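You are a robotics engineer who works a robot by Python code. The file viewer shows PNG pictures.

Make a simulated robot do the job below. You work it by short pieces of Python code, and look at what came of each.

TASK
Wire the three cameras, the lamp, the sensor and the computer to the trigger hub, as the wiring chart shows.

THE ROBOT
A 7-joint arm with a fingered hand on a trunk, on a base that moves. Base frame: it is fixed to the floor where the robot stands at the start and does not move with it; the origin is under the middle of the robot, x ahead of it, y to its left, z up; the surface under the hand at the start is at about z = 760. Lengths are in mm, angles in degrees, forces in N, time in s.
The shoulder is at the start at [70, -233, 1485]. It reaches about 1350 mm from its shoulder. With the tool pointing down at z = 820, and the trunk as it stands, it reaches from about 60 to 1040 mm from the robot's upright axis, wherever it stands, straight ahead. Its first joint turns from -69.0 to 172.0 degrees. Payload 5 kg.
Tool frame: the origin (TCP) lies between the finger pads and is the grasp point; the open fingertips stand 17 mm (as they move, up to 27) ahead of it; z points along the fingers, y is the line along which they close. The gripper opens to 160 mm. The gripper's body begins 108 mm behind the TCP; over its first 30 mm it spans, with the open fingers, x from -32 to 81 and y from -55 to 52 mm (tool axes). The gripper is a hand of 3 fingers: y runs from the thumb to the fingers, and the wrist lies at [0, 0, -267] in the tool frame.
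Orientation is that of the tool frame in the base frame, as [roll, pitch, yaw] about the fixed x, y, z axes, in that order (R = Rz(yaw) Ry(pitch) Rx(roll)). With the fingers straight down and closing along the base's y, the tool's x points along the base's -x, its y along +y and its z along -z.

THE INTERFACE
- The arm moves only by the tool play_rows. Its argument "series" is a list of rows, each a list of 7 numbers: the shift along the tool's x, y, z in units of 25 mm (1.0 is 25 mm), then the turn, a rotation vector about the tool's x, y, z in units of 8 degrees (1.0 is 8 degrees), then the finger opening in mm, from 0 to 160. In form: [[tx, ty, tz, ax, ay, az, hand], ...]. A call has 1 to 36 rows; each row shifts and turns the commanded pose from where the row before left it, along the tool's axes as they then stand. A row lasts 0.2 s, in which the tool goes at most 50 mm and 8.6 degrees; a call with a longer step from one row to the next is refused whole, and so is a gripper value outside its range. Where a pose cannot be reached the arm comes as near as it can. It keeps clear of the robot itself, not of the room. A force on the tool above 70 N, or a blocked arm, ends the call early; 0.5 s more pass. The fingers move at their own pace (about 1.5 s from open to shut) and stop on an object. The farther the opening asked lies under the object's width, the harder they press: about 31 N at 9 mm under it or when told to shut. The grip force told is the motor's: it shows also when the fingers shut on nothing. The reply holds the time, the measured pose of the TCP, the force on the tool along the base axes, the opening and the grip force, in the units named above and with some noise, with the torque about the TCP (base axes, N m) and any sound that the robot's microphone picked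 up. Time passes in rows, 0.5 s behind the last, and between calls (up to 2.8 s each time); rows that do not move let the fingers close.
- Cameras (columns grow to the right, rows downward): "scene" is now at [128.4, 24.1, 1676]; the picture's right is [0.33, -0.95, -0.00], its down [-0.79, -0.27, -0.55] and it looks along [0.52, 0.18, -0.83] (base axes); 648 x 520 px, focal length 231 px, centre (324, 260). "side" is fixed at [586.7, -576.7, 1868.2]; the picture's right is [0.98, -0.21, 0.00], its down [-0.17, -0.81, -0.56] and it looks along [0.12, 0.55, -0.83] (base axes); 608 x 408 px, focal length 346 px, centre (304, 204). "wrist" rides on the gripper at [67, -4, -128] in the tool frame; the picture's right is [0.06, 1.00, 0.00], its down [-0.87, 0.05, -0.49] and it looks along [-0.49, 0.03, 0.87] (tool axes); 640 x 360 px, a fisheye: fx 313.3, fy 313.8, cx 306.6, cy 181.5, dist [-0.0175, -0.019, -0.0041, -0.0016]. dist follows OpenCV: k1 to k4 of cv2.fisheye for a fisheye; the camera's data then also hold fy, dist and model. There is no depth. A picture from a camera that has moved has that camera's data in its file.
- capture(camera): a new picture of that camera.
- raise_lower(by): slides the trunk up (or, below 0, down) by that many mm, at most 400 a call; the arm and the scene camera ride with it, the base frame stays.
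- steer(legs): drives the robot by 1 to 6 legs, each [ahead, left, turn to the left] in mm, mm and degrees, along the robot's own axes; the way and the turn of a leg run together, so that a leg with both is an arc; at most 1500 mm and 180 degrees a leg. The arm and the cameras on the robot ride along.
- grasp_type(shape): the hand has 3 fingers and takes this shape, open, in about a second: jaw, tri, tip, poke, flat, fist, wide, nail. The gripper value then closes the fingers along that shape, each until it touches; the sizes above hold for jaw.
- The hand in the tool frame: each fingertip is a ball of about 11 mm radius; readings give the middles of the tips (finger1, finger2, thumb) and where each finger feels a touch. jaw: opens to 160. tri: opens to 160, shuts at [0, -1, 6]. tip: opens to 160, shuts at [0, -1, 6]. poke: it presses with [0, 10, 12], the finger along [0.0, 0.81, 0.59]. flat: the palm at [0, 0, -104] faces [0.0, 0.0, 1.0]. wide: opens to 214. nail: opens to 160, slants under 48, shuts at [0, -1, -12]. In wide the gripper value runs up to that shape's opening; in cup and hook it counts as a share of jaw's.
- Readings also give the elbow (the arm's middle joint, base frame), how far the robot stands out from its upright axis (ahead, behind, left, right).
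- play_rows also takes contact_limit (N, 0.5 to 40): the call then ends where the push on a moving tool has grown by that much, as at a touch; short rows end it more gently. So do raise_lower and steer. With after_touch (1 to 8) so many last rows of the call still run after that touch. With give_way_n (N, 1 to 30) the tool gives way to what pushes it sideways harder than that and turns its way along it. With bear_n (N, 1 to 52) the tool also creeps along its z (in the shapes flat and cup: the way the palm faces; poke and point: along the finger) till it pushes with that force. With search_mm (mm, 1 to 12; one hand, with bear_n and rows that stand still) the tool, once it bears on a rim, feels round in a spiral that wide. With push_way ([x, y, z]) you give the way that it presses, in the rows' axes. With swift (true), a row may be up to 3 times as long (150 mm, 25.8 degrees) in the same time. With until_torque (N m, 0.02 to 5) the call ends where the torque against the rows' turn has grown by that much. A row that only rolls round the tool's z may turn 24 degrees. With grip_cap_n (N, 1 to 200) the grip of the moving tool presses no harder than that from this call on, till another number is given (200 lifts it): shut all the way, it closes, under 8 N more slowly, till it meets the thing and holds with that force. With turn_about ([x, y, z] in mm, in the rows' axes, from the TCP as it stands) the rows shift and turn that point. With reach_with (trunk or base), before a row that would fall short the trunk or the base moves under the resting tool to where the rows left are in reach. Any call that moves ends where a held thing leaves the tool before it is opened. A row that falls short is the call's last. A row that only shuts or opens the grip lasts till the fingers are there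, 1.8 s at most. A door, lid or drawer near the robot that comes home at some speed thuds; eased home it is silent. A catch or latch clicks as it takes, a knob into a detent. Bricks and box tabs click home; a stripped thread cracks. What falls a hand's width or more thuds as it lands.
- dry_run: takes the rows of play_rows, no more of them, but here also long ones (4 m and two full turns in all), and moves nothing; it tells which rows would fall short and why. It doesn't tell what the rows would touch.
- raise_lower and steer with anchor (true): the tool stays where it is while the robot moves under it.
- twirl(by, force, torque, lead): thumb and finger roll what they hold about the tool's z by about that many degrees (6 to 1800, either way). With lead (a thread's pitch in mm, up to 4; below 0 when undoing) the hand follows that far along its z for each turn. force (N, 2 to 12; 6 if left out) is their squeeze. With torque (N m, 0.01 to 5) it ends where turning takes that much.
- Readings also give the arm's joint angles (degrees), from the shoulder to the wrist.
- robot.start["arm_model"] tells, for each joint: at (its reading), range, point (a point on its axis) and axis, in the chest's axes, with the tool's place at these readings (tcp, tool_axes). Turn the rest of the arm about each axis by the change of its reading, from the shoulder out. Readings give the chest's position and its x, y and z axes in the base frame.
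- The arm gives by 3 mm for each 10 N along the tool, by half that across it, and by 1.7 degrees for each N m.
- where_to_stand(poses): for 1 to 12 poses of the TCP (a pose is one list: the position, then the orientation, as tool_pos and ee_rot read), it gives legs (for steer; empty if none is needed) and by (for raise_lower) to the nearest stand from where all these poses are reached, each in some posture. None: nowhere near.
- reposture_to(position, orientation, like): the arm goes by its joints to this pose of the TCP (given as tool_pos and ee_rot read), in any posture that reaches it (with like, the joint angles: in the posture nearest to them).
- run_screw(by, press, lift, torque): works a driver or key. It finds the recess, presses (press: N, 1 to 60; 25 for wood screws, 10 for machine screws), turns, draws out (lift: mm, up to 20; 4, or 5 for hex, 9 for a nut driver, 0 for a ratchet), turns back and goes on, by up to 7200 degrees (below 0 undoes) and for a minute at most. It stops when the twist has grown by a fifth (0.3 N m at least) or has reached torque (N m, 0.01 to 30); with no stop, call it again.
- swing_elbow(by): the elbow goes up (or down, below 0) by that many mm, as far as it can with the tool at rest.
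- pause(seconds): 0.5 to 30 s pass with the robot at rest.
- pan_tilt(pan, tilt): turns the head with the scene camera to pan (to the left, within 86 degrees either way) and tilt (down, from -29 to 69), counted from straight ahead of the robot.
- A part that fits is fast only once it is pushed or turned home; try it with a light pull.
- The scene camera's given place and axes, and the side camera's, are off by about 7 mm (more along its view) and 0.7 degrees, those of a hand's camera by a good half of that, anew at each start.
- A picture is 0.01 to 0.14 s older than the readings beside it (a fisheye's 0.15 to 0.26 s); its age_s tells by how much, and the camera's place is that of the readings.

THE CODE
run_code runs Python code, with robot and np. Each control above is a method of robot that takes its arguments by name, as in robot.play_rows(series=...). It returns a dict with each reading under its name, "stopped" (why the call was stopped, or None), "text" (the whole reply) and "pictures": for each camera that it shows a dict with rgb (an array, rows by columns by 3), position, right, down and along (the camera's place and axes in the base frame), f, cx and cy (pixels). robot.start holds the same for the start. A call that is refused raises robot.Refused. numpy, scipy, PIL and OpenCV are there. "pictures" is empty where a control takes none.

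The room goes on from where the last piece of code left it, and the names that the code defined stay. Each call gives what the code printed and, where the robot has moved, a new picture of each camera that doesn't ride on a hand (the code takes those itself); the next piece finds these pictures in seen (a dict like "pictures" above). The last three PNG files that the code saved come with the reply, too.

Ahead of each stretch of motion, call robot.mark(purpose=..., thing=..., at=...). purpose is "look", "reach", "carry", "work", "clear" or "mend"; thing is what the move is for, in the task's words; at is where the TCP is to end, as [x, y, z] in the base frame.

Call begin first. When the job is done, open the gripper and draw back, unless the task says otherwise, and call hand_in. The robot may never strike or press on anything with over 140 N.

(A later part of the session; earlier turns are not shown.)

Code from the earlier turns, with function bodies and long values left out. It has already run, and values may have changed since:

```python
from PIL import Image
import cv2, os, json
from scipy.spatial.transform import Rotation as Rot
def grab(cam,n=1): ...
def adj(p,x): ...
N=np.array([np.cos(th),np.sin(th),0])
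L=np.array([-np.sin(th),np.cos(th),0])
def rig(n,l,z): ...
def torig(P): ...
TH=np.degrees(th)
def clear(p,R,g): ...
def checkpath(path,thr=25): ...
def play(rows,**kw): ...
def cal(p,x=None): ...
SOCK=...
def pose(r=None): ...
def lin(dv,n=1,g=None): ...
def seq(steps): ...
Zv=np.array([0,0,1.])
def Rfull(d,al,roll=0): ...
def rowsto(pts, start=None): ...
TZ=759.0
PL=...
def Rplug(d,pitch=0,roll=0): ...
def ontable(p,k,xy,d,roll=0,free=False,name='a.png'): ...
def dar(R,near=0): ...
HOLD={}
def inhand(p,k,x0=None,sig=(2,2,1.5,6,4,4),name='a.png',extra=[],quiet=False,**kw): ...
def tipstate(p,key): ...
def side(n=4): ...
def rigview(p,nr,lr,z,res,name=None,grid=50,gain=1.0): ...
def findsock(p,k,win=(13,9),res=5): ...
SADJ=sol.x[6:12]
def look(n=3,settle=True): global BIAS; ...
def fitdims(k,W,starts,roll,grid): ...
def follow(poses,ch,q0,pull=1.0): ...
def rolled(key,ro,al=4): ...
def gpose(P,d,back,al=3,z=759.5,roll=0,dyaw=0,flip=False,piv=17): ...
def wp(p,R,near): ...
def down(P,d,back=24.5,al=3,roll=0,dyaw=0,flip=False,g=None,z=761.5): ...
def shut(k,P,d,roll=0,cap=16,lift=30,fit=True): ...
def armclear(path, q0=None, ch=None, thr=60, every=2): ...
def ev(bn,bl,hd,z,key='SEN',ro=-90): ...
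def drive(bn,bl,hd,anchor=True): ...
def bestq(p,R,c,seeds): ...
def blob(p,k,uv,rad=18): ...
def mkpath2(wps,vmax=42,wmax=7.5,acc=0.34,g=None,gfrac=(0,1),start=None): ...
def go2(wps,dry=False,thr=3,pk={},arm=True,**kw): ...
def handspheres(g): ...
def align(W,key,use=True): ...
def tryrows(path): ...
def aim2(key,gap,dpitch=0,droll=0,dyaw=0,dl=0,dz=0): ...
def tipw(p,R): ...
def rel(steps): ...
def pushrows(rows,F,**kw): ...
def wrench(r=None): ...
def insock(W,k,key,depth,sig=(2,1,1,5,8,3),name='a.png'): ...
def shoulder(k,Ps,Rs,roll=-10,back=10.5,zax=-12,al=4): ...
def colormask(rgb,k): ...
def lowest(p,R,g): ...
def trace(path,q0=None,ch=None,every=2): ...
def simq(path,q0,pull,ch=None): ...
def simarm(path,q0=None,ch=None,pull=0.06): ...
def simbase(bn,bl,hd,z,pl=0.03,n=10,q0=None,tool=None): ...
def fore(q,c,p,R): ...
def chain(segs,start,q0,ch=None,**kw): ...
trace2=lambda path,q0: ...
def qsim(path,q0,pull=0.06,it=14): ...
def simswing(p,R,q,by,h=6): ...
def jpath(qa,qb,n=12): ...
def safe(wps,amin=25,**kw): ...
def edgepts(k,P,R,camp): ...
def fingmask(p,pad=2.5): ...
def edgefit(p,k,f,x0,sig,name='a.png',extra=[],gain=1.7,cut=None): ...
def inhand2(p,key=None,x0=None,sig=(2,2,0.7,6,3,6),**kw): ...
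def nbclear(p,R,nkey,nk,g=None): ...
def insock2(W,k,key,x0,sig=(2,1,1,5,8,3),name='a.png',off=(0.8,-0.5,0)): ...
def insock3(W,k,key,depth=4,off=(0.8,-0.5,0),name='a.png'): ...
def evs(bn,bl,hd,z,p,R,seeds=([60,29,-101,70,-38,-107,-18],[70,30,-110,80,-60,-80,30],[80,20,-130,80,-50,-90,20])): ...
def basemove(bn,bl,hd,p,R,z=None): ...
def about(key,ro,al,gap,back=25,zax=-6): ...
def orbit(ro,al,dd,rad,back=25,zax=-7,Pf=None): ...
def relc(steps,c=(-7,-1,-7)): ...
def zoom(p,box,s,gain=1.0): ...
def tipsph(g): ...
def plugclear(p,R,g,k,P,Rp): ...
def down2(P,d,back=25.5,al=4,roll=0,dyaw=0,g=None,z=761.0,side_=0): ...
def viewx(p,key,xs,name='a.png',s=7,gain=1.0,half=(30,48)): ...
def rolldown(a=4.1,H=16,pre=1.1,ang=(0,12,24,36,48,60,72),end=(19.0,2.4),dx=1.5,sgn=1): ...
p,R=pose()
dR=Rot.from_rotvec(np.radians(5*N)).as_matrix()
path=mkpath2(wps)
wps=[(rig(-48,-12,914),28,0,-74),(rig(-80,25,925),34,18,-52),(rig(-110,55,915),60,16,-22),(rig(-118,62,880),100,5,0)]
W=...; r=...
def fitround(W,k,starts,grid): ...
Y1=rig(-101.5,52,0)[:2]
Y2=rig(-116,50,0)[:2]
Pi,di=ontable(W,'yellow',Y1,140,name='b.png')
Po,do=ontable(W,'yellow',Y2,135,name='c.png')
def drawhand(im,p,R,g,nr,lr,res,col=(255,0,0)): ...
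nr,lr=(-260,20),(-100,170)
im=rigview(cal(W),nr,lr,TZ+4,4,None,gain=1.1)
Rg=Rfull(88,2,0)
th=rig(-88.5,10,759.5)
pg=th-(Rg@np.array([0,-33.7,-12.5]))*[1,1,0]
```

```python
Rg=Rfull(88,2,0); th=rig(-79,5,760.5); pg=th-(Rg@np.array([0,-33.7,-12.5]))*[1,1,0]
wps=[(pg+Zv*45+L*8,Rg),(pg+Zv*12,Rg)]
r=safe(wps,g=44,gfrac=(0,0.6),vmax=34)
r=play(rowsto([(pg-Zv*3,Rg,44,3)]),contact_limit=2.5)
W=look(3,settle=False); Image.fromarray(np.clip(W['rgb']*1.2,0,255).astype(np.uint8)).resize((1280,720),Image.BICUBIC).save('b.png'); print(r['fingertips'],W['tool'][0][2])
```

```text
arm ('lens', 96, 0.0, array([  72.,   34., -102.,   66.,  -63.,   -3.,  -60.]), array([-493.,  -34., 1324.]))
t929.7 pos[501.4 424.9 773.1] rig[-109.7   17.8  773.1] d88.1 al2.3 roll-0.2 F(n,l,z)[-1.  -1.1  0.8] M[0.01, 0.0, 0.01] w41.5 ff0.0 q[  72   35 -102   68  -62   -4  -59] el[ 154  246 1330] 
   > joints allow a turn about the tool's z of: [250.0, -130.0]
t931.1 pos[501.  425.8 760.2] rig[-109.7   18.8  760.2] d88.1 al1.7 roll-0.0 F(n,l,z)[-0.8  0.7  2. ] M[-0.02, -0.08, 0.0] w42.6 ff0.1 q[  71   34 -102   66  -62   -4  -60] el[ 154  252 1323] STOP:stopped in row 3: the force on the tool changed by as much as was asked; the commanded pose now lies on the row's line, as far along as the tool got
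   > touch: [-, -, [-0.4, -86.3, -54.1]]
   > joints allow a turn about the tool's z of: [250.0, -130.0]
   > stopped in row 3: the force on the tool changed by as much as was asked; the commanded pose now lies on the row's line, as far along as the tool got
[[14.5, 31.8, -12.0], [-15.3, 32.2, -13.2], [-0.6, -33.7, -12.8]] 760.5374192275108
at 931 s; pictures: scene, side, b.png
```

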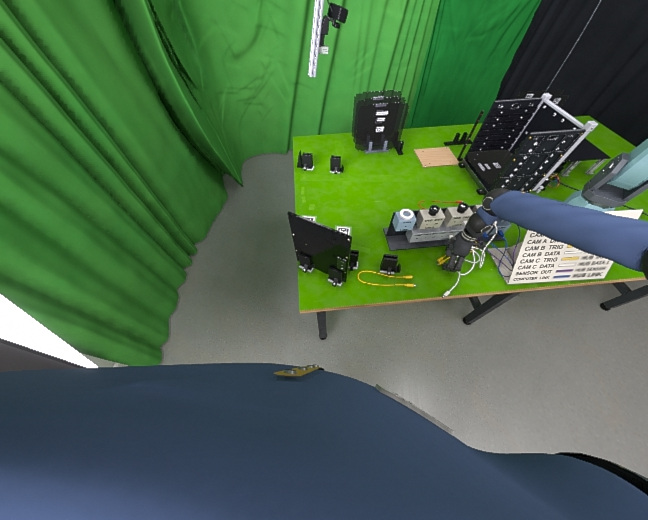

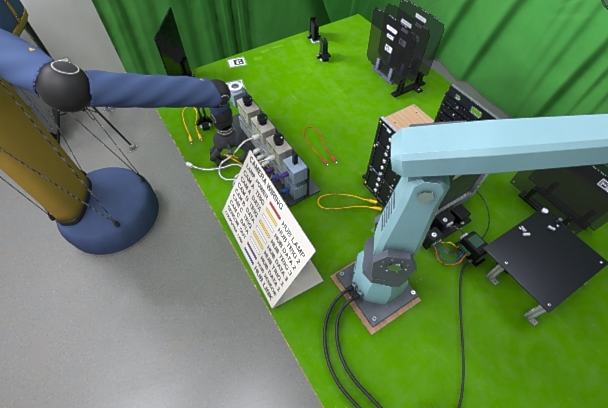

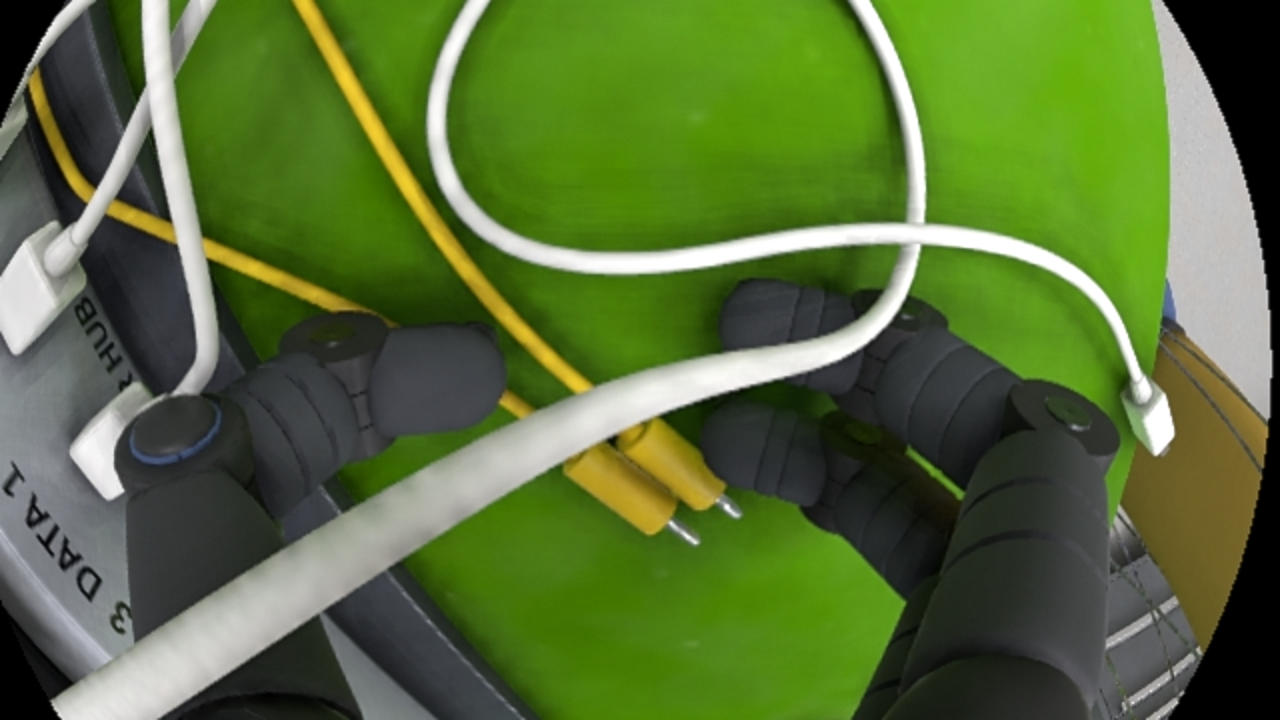

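```python
p,R=pose(); ey=R[:,1]*[1,1,0]; ex=R[:,0]*[1,1,0]
robot.mark(purpose='work',thing='yellow cable (part its two plugs)',at=[float(v) for v in p+ey*48])
r=play(seq([(ey*5,1,38),(ey*14-Zv*0.8,2,24),(ey*22-ex*2,3,8),(ey*7-ex*3,1,8)]),grip_cap_n=4)
W=look(3); Image.fromarray(np.clip(W['rgb']*1.2,0,255).astype(np.uint8)).resize((1280,720),Image.BICUBIC).save('b.png')
nr,lr=(-260,20),(-100,170); im=rigview(cal(W),nr,lr,TZ+5,4,'a.png',gain=1.2)
```

```text
t933.1 pos[455.2 432.4 759.7] rig[-150.5   40.7  759.7] d88.1 al1.7 roll-0.0 F(n,l,z)[-0.1 -0.5  1.4] M[0.01, 0.01, 0.0] w15.7 ff3.1 q[  70   38 -102   75  -62   -8  -56] el[ 132  221 1322] 
   > touch: [-, [-21.6, 9.2, -7.0], -]
   > joints allow a turn about the tool's z of: [240.0, -130.0]
at 935 s; pictures: scene, side, b.png, a.png
```

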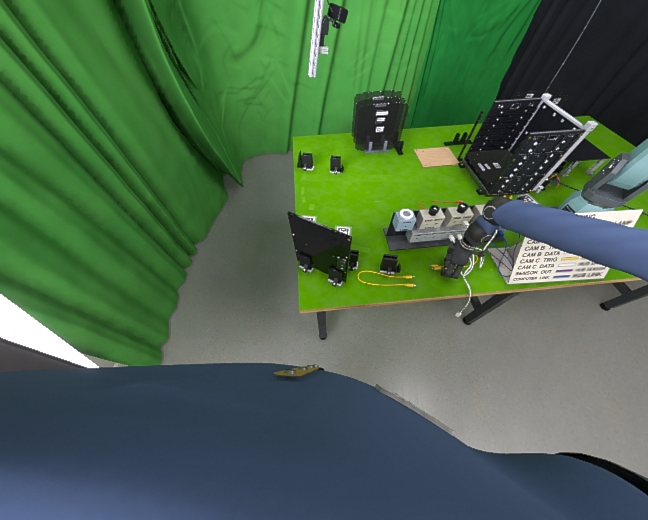

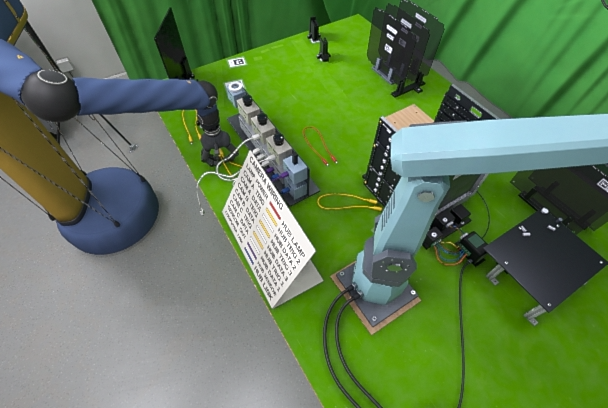

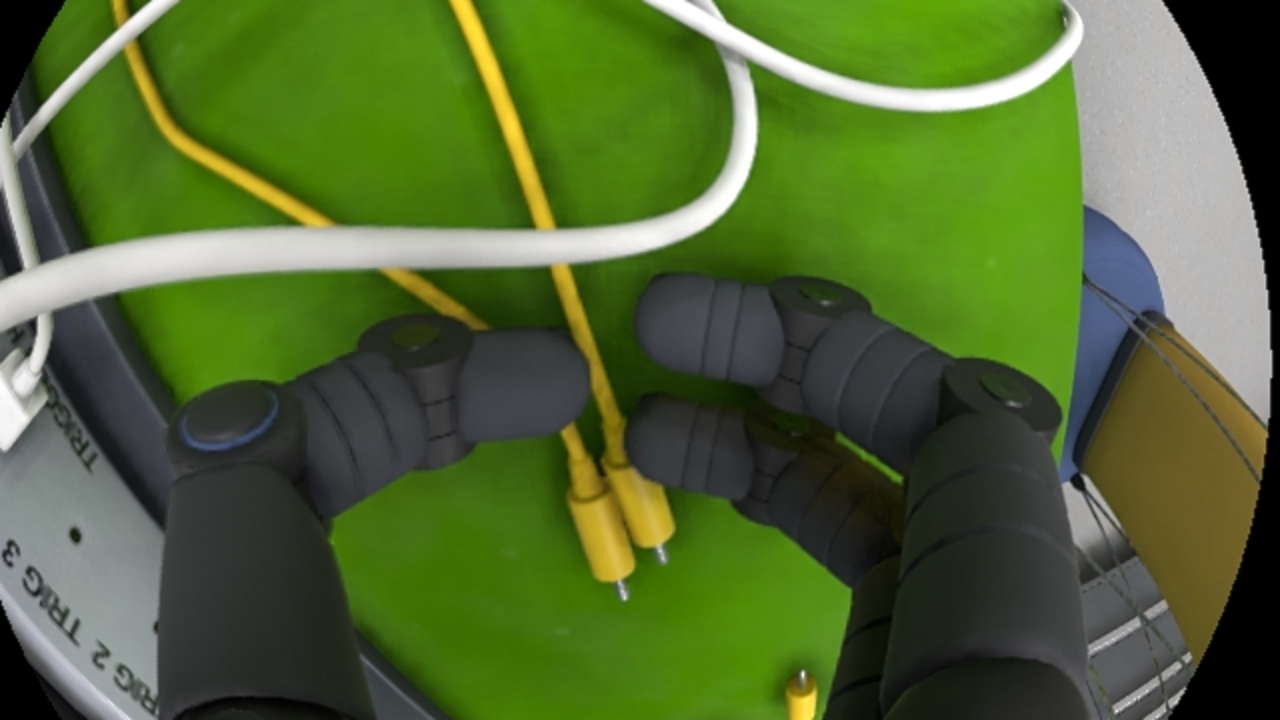

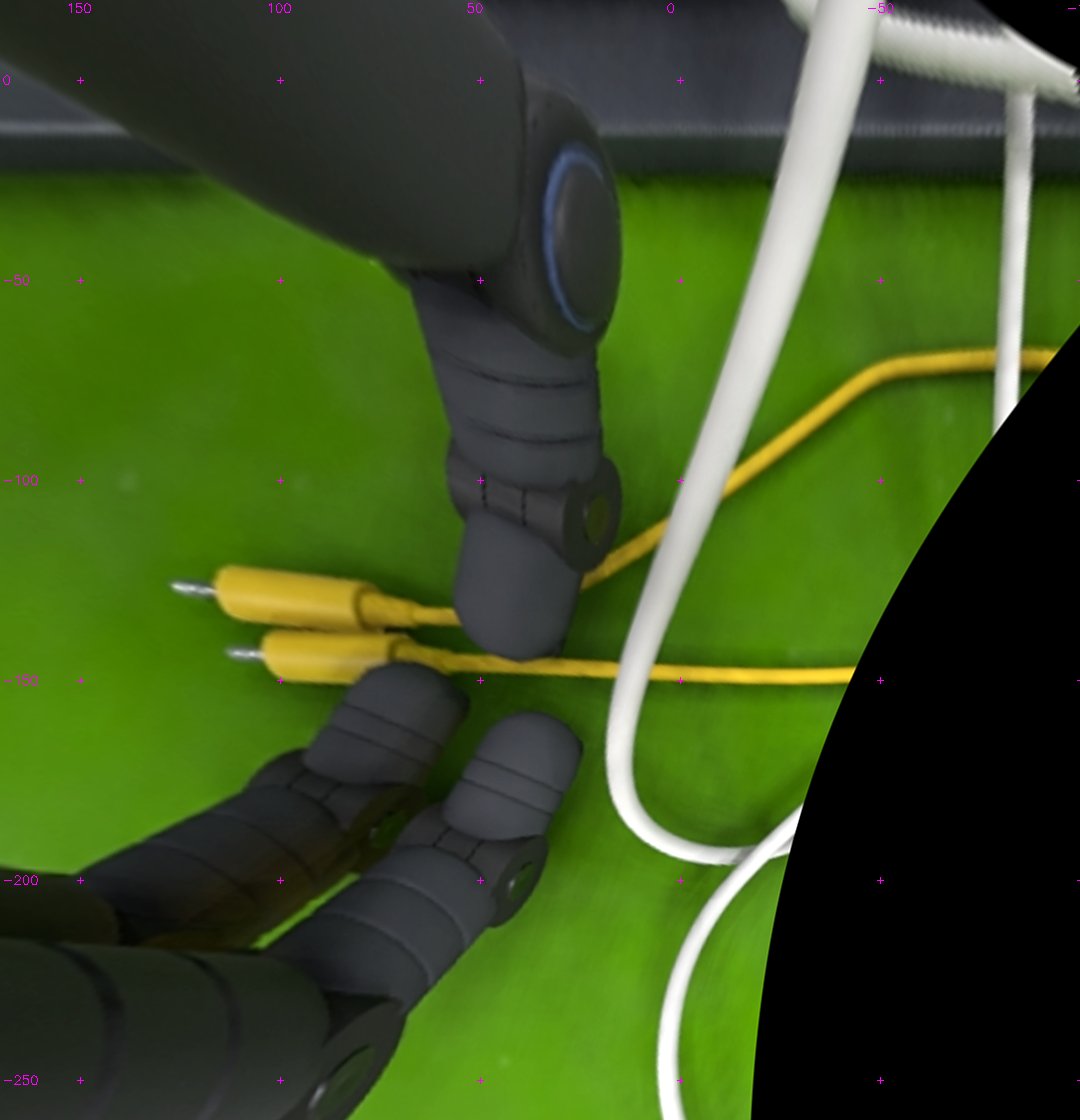

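```python
p,R=pose(); ey=R[:,1]*[1,1,0]; ex=R[:,0]*[1,1,0]
robot.mark(purpose='mend',thing='yellow cable (part its two plugs)',at=[float(v) for v in p-N*50])
r=play(lin([0,0,0],2,0)[:1]+lin([0,0,0],1,0),grip_cap_n=5); print(r['fingertips'])
r=play(rowsto([(p+Zv*7,R,0,2),(p+Zv*8-N*48+L*8,Rfull(84,3,0),0,4),(p+Zv*1.5-N*52+L*8,Rfull(84,3,0),0,2)]))
W=look(3); Image.fromarray(np.clip(W['rgb']*1.2,0,255).astype(np.uint8)).resize((1280,720),Image.BICUBIC).save('b.png')
nr,lr=(-280,0),(-70,200); im=rigview(cal(W),nr,lr,TZ+6,4,'a.png',gain=1.2)
```

```text
t936.8 pos[454.3 432.9 761. ] rig[-151.2   41.5  761. ] d87.9 al1.7 roll0.2 F(n,l,z)[0.6 0.5 0.3] M[0.03, 0.0, -0.01] w0.7 ff5.4 q[  70   38 -102   75  -62   -8  -56] el[ 133  223 1322] 
   > mean force: [0.29, 0.03, 1.47]
   > touch: [-, [-17.2, 2.6, -6.4], -]
   > joints allow a turn about the tool's z of: [240.0, -130.0]
[[15.1, 10.7, -12.8], [-15.6, 9.6, -12.0], [0.4, -10.9, -14.3]]
t939.2 pos[404.  422.8 764.5] rig[-201.9   49.2  764.5] d84.1 al3.3 roll-0.0 F(n,l,z)[-0.3 -0.5 -0.1] M[-0.01, 0.01, -0.03] w0.0 ff5.2 q[  69   44 -100   83  -61  -10  -51] el[  94  181 1323] 
   > touch: [-, [-17.4, 0.4, -3.3], -]
   > joints allow a turn about the tool's z of: [230.0, -140.0]
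at 940 s; pictures: scene, side, b.png, a.png
```

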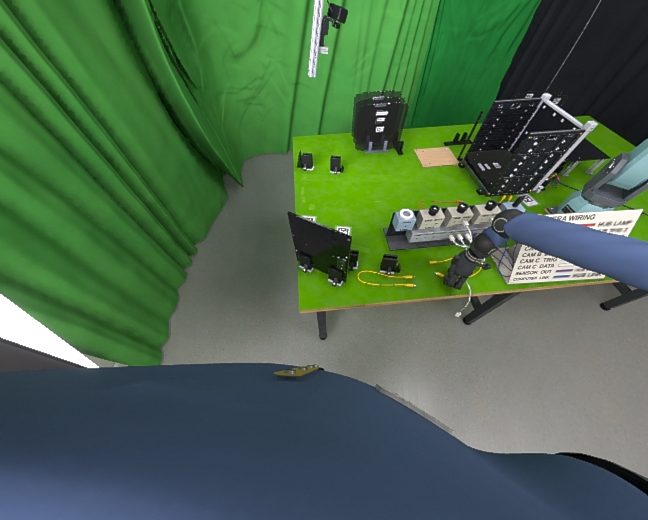

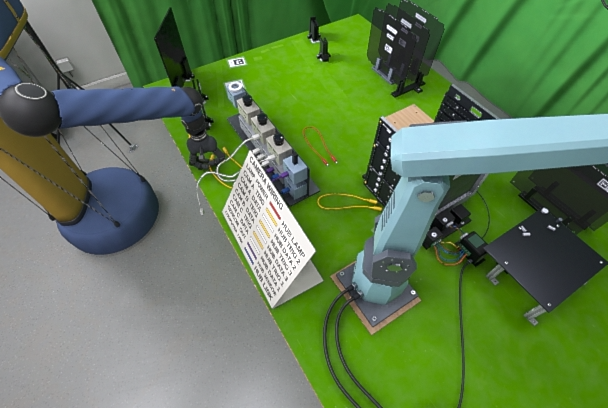

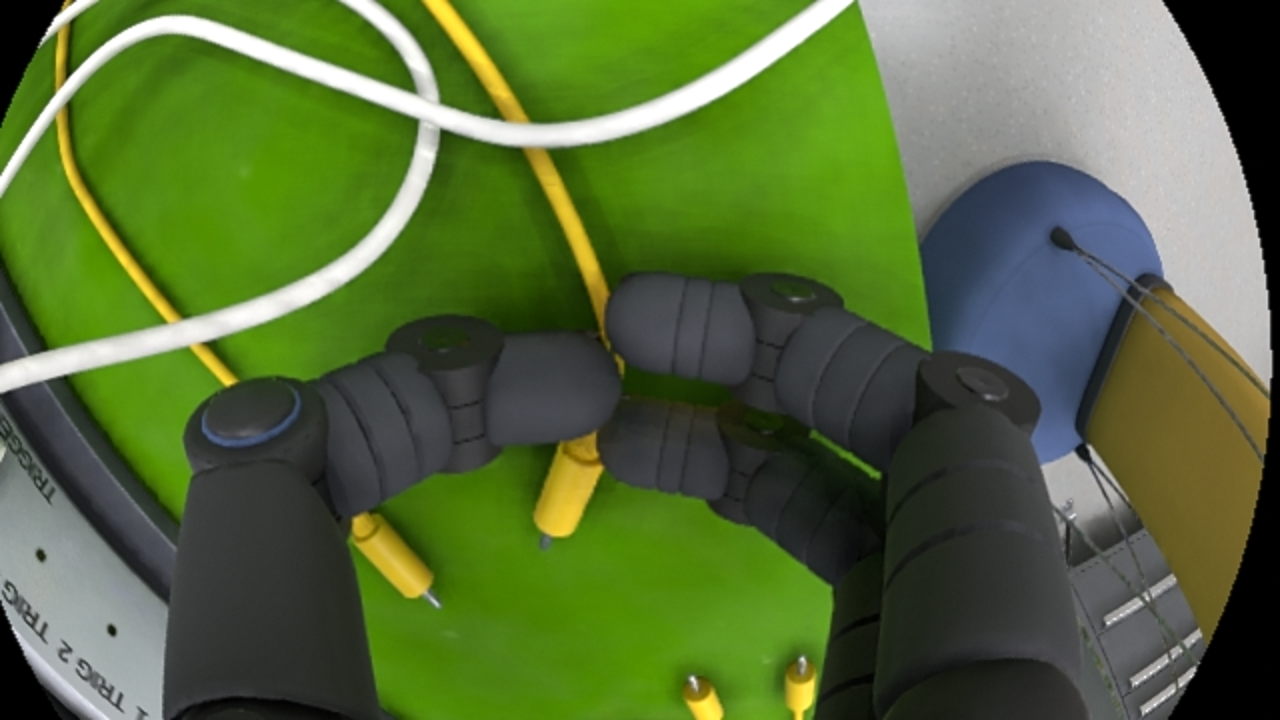

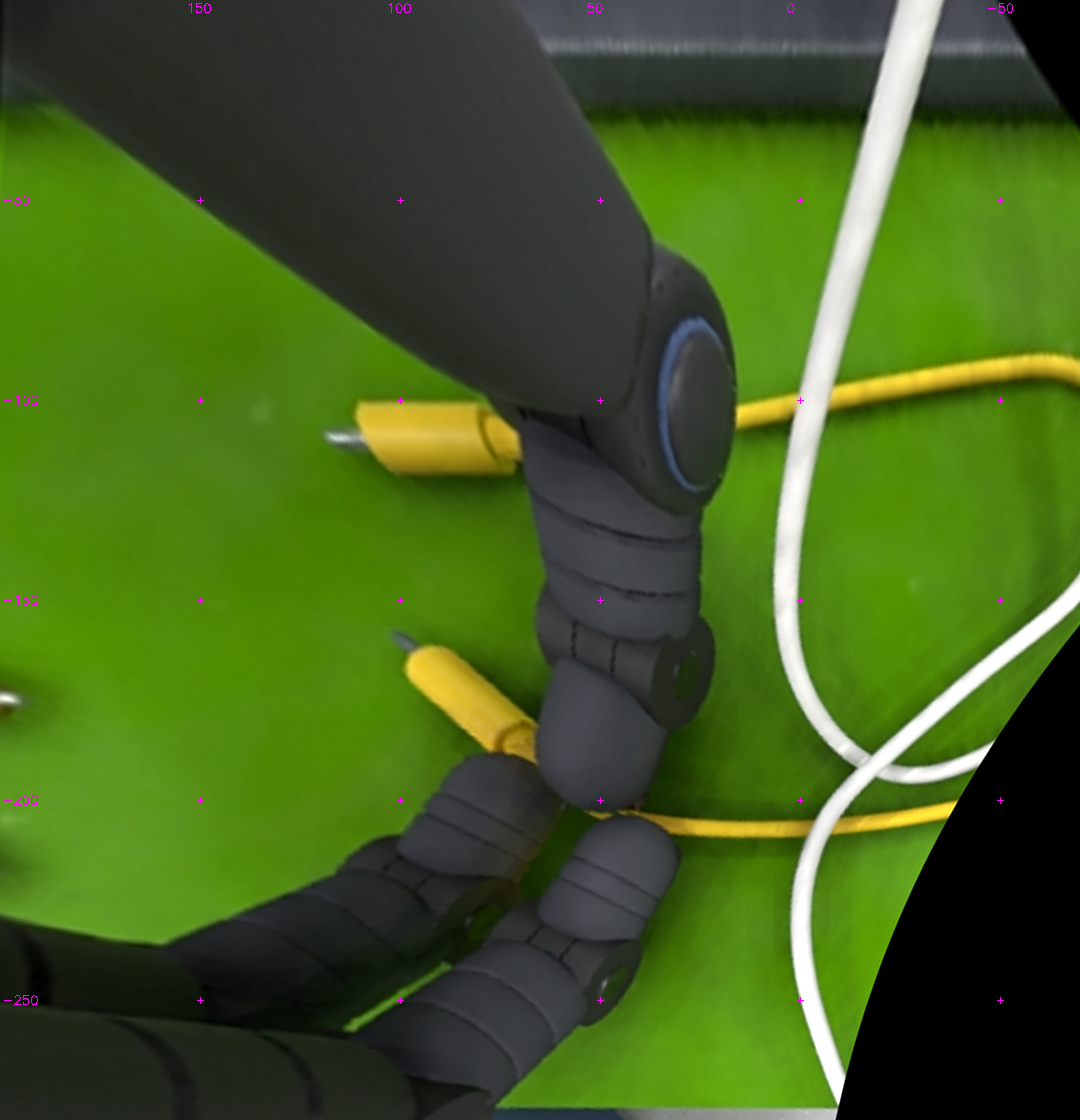

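```python
p,R=pose(); ey=R[:,1]*[1,1,0]; ex=R[:,0]*[1,1,0]
robot.mark(purpose='reach',thing='yellow plug for hub TRIG 3',at=[float(v) for v in rig(-186,74,760)])
r=play(seq([(-Zv*1.5,1,12),(-ex*4,1,26),(-ex*6+Zv*2,1,26)]))
W=look(3); t,R=W['tool']
Image.fromarray(np.clip(W['rgb']*1.2,0,255).astype(np.uint8)).resize((1280,720),Image.BICUBIC).save('b.png')
Po,do=ontable(W,'yellow',rig(-182,85,0)[:2],85,name='a.png'); print(torig(Po),(R.T@(Po-t)).round(1),t[2])
```

```text
t940.8 pos[405.6 431.6 763.7] rig[-197.3   56.9  763.7] d84.1 al3.2 roll0.1 F(n,l,z)[ 0.4 -0.3 -0.8] M[-0.01, 0.03, 0.0] w24.1 ff0.1 q[  69   43 -100   83  -61  -10  -50] el[  95  187 1321] 
   > joints allow a turn about the tool's z of: [230.0, -140.0]
yellow mid [401.3 465.3 101.1] front [398.5 479.3 765.4] rms 0.11
[-187.70101611  104.11887031  765.4       ] [-47.2  11.5   0.1] 762.8258212957073
at 941 s; pictures: scene, side, b.png, a.png
```

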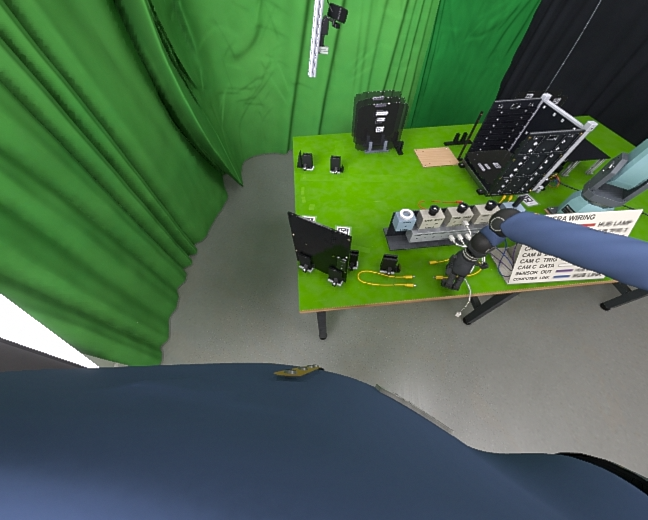

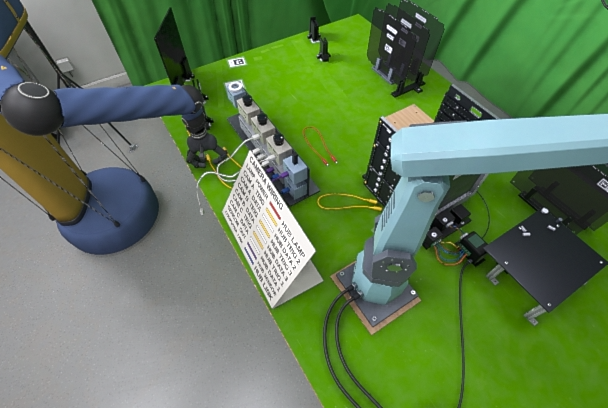

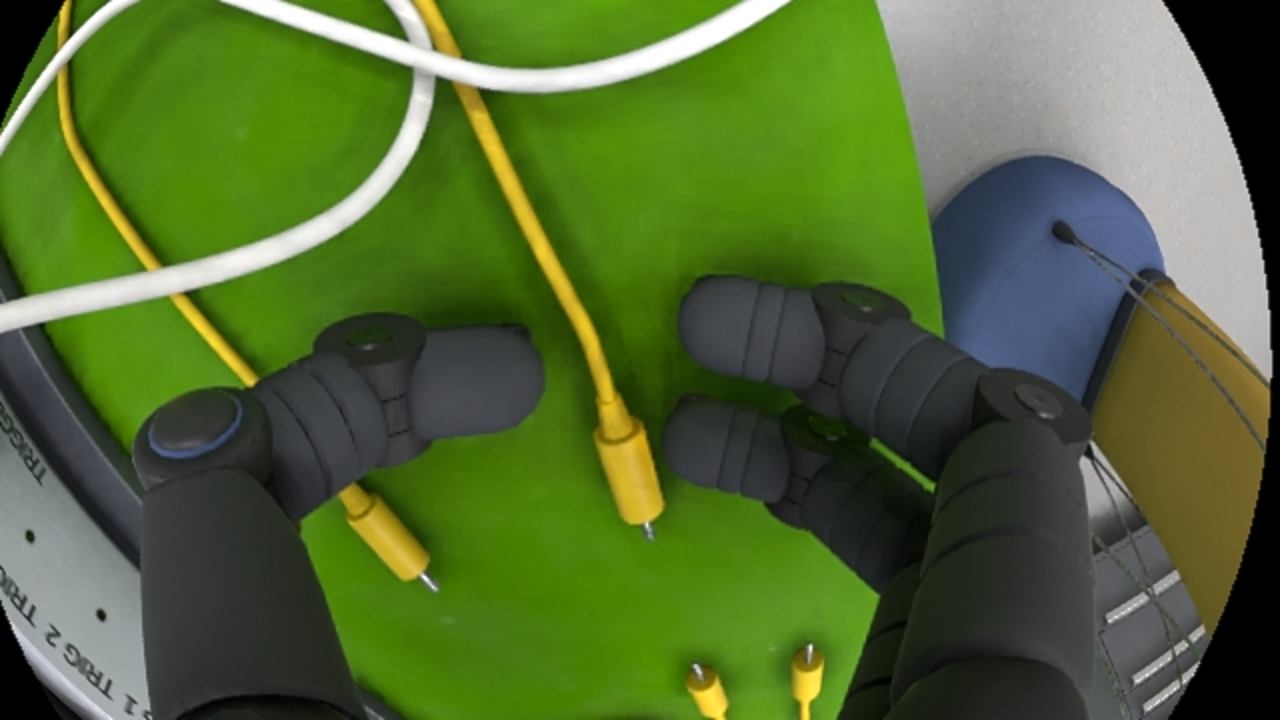

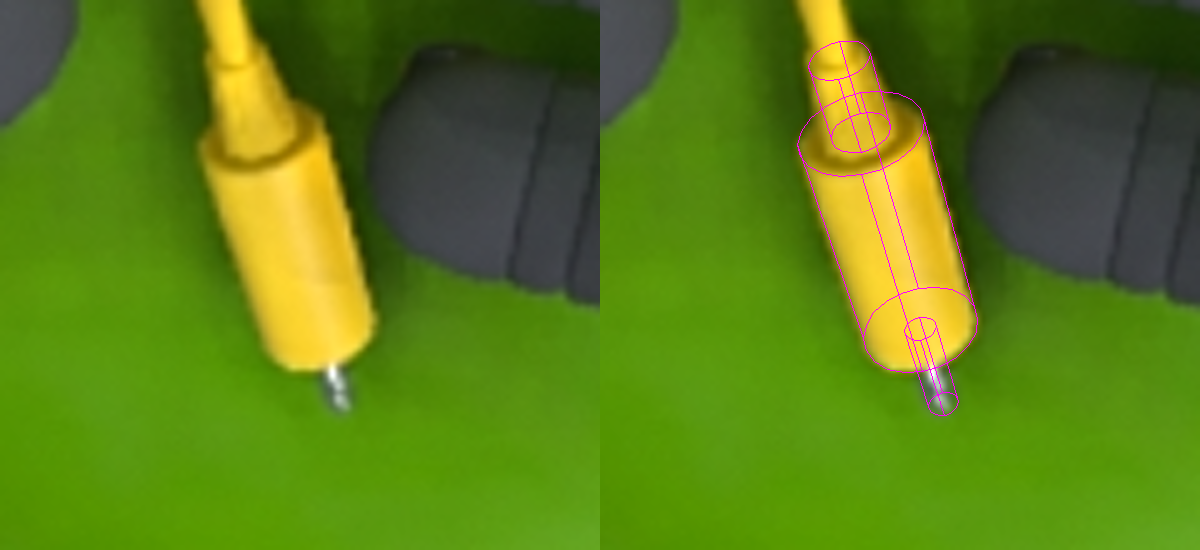

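```python
o=fitdims('yellow',W,[((Po-Rplug(do)[:,0]*14)[:2],do),(rig(-110,92,0)[:2],110)],0,[dict(w=w,h=w,L=Lb) for w in(12.4,12.8,13.2) for Lb in(27,28,29)]); print(o[:4]); PL['yellow'].update(o[0][1])
Po,do=ontable(W,'yellow',rig(-189,90,0)[:2],101,name=None)
pg,Rg=gpose(Po,do,27,4,761); p,R=pose()
r=play(rowsto([(pg+Zv*2.5,Rg,21,4)]))
r=play(rowsto([(pg-Zv*3,Rg,21,1)]),contact_limit=2.5)
Wp=look(3,settle=False); t,R=Wp['tool']
Pp,dp=ontable(Wp,'yellow',(Po-Rplug(do)[:,0]*14)[:2],do,name='a.png'); print('in tool',(R.T@(Pp-t)).round(1),dp,t[2],r.get('touch'))
```

```text
[(np.float64(0.176), {'w': 13.2, 'h': 13.2, 'L': 27}), (np.float64(0.182), {'w': 13.2, 'h': 13.2, 'L': 28}), (np.float64(0.203), {'w': 12.8, 'h': 12.8, 'L': 28}), (np.float64(0.225), {'w': 12.8, 'h': 12.8, 'L': 27})]
yellow mid [401.3 465.2 101.2] front [398.7 478.5 765.6] rms 0.077
t942.5 pos[401.9 452.2 763.1] rig[-193.8   77.6  763.1] d101.0 al4.0 roll-0.2 F(n,l,z)[ 0.8 -0.7 -0.1] M[0.0, 0.0, 0.01] w20.6 ff0.1 q[  71   42 -104   84  -60   -8  -64] el[ 111  193 1330] 
   > joints allow a turn about the tool's z of: [250.0, -120.0]
t943.5 pos[402.4 451.6 760.5] rig[-193.6   76.9  760.5] d100.9 al4.0 roll-0.1 F(n,l,z)[-0.4 -0.4 -0.4] M[-0.01, 0.01, 0.02] w21.2 ff0.0 q[  71   42 -104   84  -60   -8  -64] el[ 113  196 1328] STOP:stopped in row 1: the force on the tool changed by as much as was asked; the commanded pose now lies on the row's line, as far along as the tool got
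   > joints allow a turn about the tool's z of: [250.0, -120.0]
   > stopped in row 1: the force on the tool changed by as much as was asked; the commanded pose now lies on the row's line, as far along as the tool got
yellow mid [400.9 464.4 101.1] front [398.3 477.7 765.6] rms 0.103
in tool [-26.4  -0.6  -4.3] 101.05884852323217 759.4110963638614 None
at 943 s; pictures: scene, side, a.png
```

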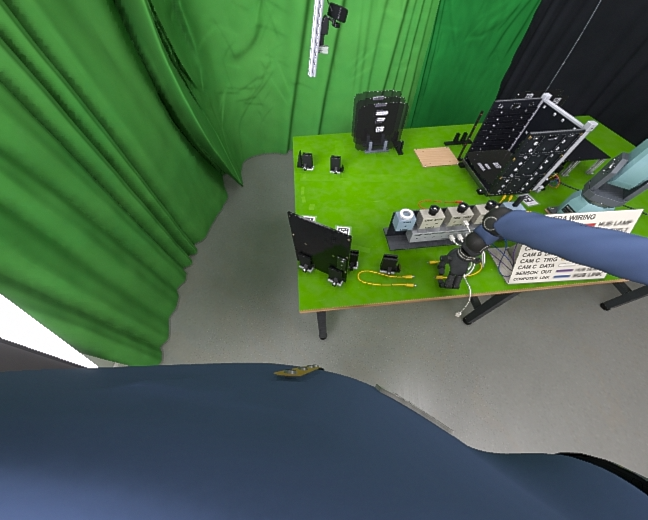

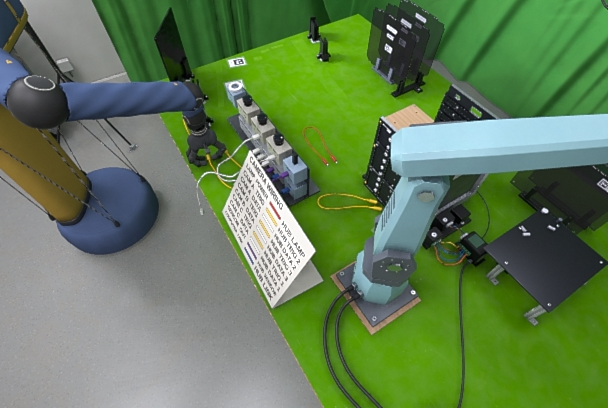

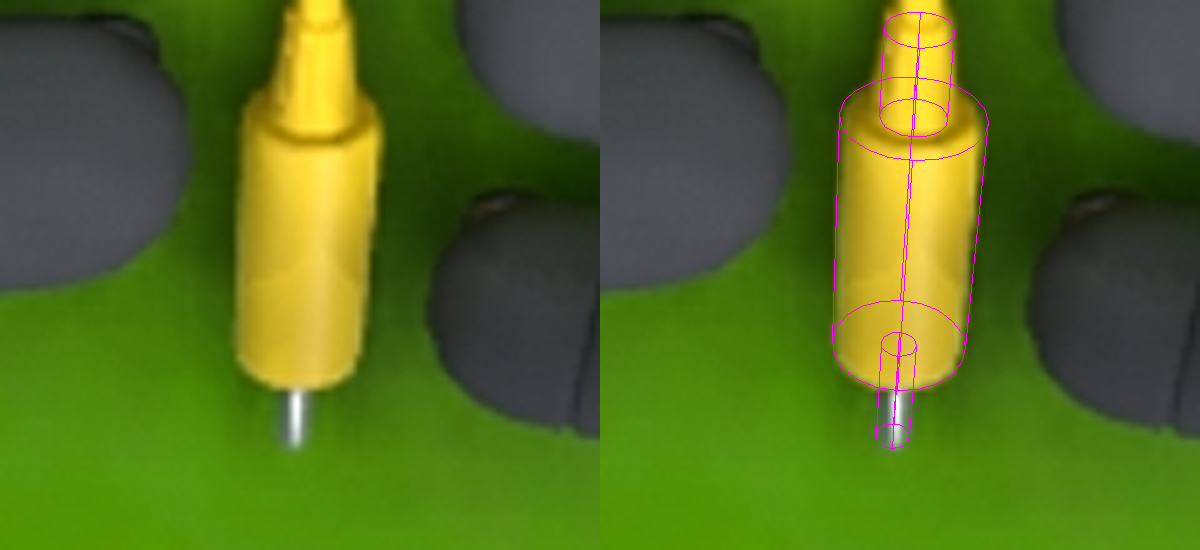

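```python
PL['yellow'].update(w=13.0,h=13.0,L=27.4,tl=13.5,rr=3.1)
robot.mark(purpose='carry',thing='yellow plug for hub TRIG 3',at=[float(v) for v in rig(-26,20,805)])
def closelift(cap=15,lift=30):
    r=play(lin([0,0,0],1,0),bear_n=3,grip_cap_n=5)
    r=play(seq([(0*Zv,1,0),(Zv*14,2,0),(Zv*(lift-14),1,0)]),grip_cap_n=cap); print(r['fingertips']); return r
r=closelift()
HOLD.update(k='yellow',x=np.array([-26.6,-0.6,-4.4,0,4,0]))
W=look(3); x=inhand(W,'yellow',sig=(2,2,1.5,6,4,0.1),name='a.png'); HOLD['x']=x
Image.fromarray(np.clip(W['rgb']*1.2,0,255).astype(np.uint8)).resize((1280,720),Image.BICUBIC).save('b.png')
```

```text
t945.0 pos[404.4 451.8 756.4] rig[-191.6   76.3  756.4] d101.0 al4.0 roll-0.1 F(n,l,z)[0.7 0.8 2. ] M[0.02, 0.02, 0.02] w4.8 ff5.1 q[  70   42 -104   83  -60   -8  -65] el[ 111  194 1323] 
   > touch: [[14.2, 6.3, -6.2], [-15.5, 4.4, -9.2], [0.0, -6.1, -10.3]]
   > joints allow a turn about the tool's z of: [250.0, -120.0]
t946.3 pos[404.4 452.3 786.1] rig[-191.4   76.8  786.1] d100.9 al4.0 roll-0.2 F(n,l,z)[-0.3  0.5 -0.1] M[0.0, -0.01, 0.01] w2.0 ff16.1 q[  72   43 -103   86  -62   -8  -63] el[ 109  189 1341] 
   > touch: [[11.0, 3.5, -8.5], [-13.6, 3.8, -5.8], [-2.5, -6.0, -6.6]]
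   > joints allow a turn about the tool's z of: [240.0, -120.0]
[[15.4, 9.0, -11.4], [-14.7, 12.2, -11.8], [-0.2, -14.2, -13.3]]
in hand [-25.8  -1.6  -3.2  -2.1   7.3   0. ] rms 0.099
at 947 s; pictures: scene, side, a.png, b.png
```

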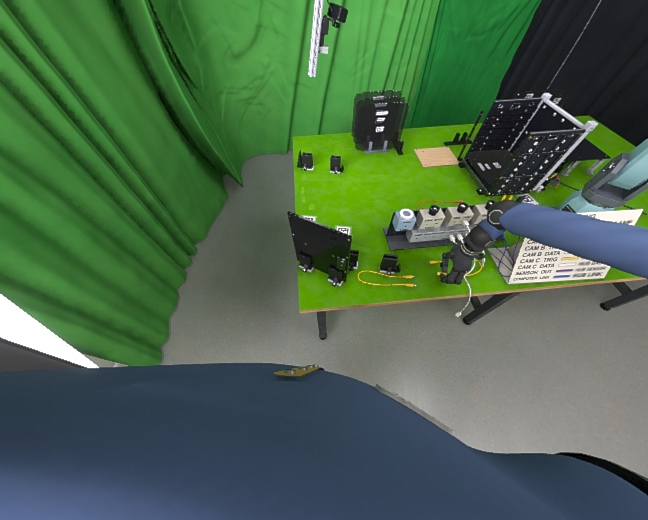

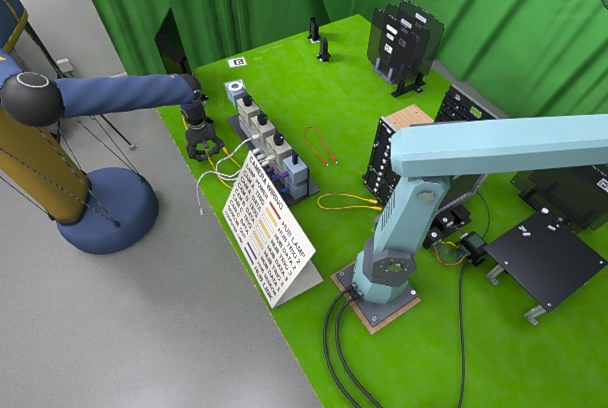

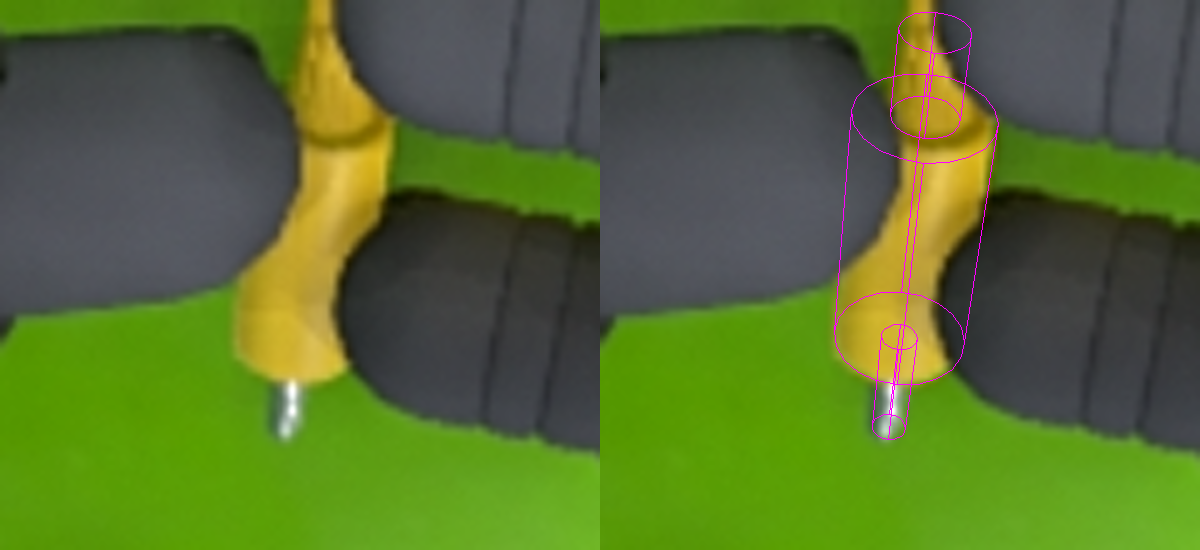

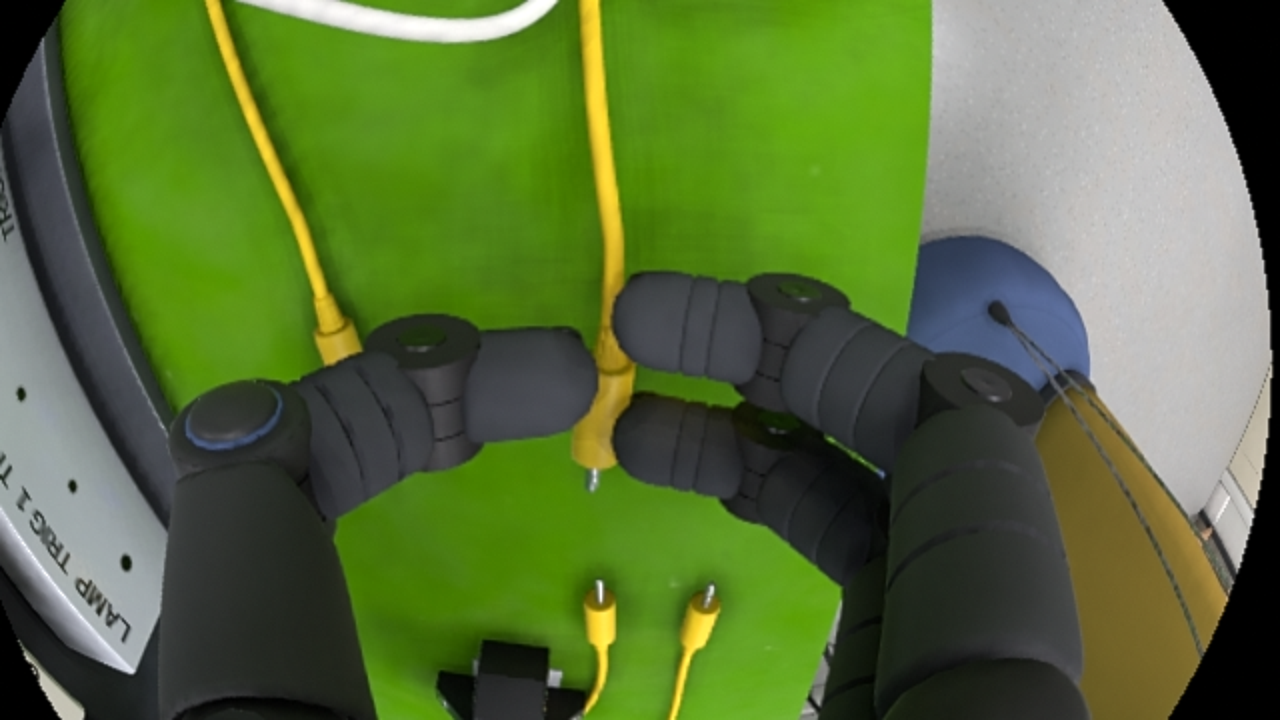

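```python
HOLD['x']=np.array([-26.0,-1.6,-3.6,-2.1,6.2,0.])
pa,Ra=aim2('hT3',9,droll=-13,dz=1.5); print(np.round(dar(Ra,20),1))
pf,Rf=aim2('hT3',-14,droll=-13); print({k:round(v) for k,v in clear(pf,Rf,3).items() if v<30},plugclear(pf,Rf,3,'white',rig(0.8,*SOCK['hD1']),Rplug(TH)))
wps=[(rig(-160,68,808),75,5,-4),(rig(-100,40,815),38,6,-10),(pa-N*10+Zv*2,Ra),(pa,Ra)]
r=safe(wps,vmax=34,acc=0.3)
W=look(5); x=inhand(W,'yellow',sig=(1,1,0.7,4,2,0.1),name='c.png'); print(findsock(W,'hT3',win=(8,8))); tipstate(W,'hT3'); viewx(W,'hT3',[HOLD['x']],half=(32,56),s=6,gain=1.3)
Image.fromarray(np.clip(W['rgb']*1.2,0,255).astype(np.uint8)).resize((1280,720),Image.BICUBIC).save('b.png')
```

```text
[ 22.2   5.7 -13.2]
{'rig': 1, 'lens': 15} 0.3
arm ('lens', 80, 0.0, array([ 68.,  31., -92.,  68., -67., -26.,   7.]), array([-475.,  -10., 1298.]))
near: {'rig': (23, 13)}
t950.0 pos[557.4 448.4 805. ] rig[-49.1  20.7 805. ] d22.8 al5.5 roll-13.5 F(n,l,z)[-0.8 -0.4 -0.7] M[-0.02, -0.02, 0.0] w2.3 ff14.7 q[ 68  32 -91  69 -68 -27   7] el[ 166  275 1298] 
   > touch: [[10.9, 2.7, -8.4], [-12.7, 4.2, -5.8], [-2.8, -5.8, -6.7]]
   > joints allow a turn about the tool's z of: [360.0, -200.0]
in hand [-26.   -1.   -3.6   0.4   6.2   0. ] rms 0.023
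(array([293.21559616, 254.4362826 ]), (0.83, 0.86), (4.4, 4.2))
tip n -9.9 dl 1.9 dz 1.8  yaw/pitch/roll [  0.5   0.1 -13.4]
at 950 s; pictures: scene, side, c.png, a.png, b.png
```

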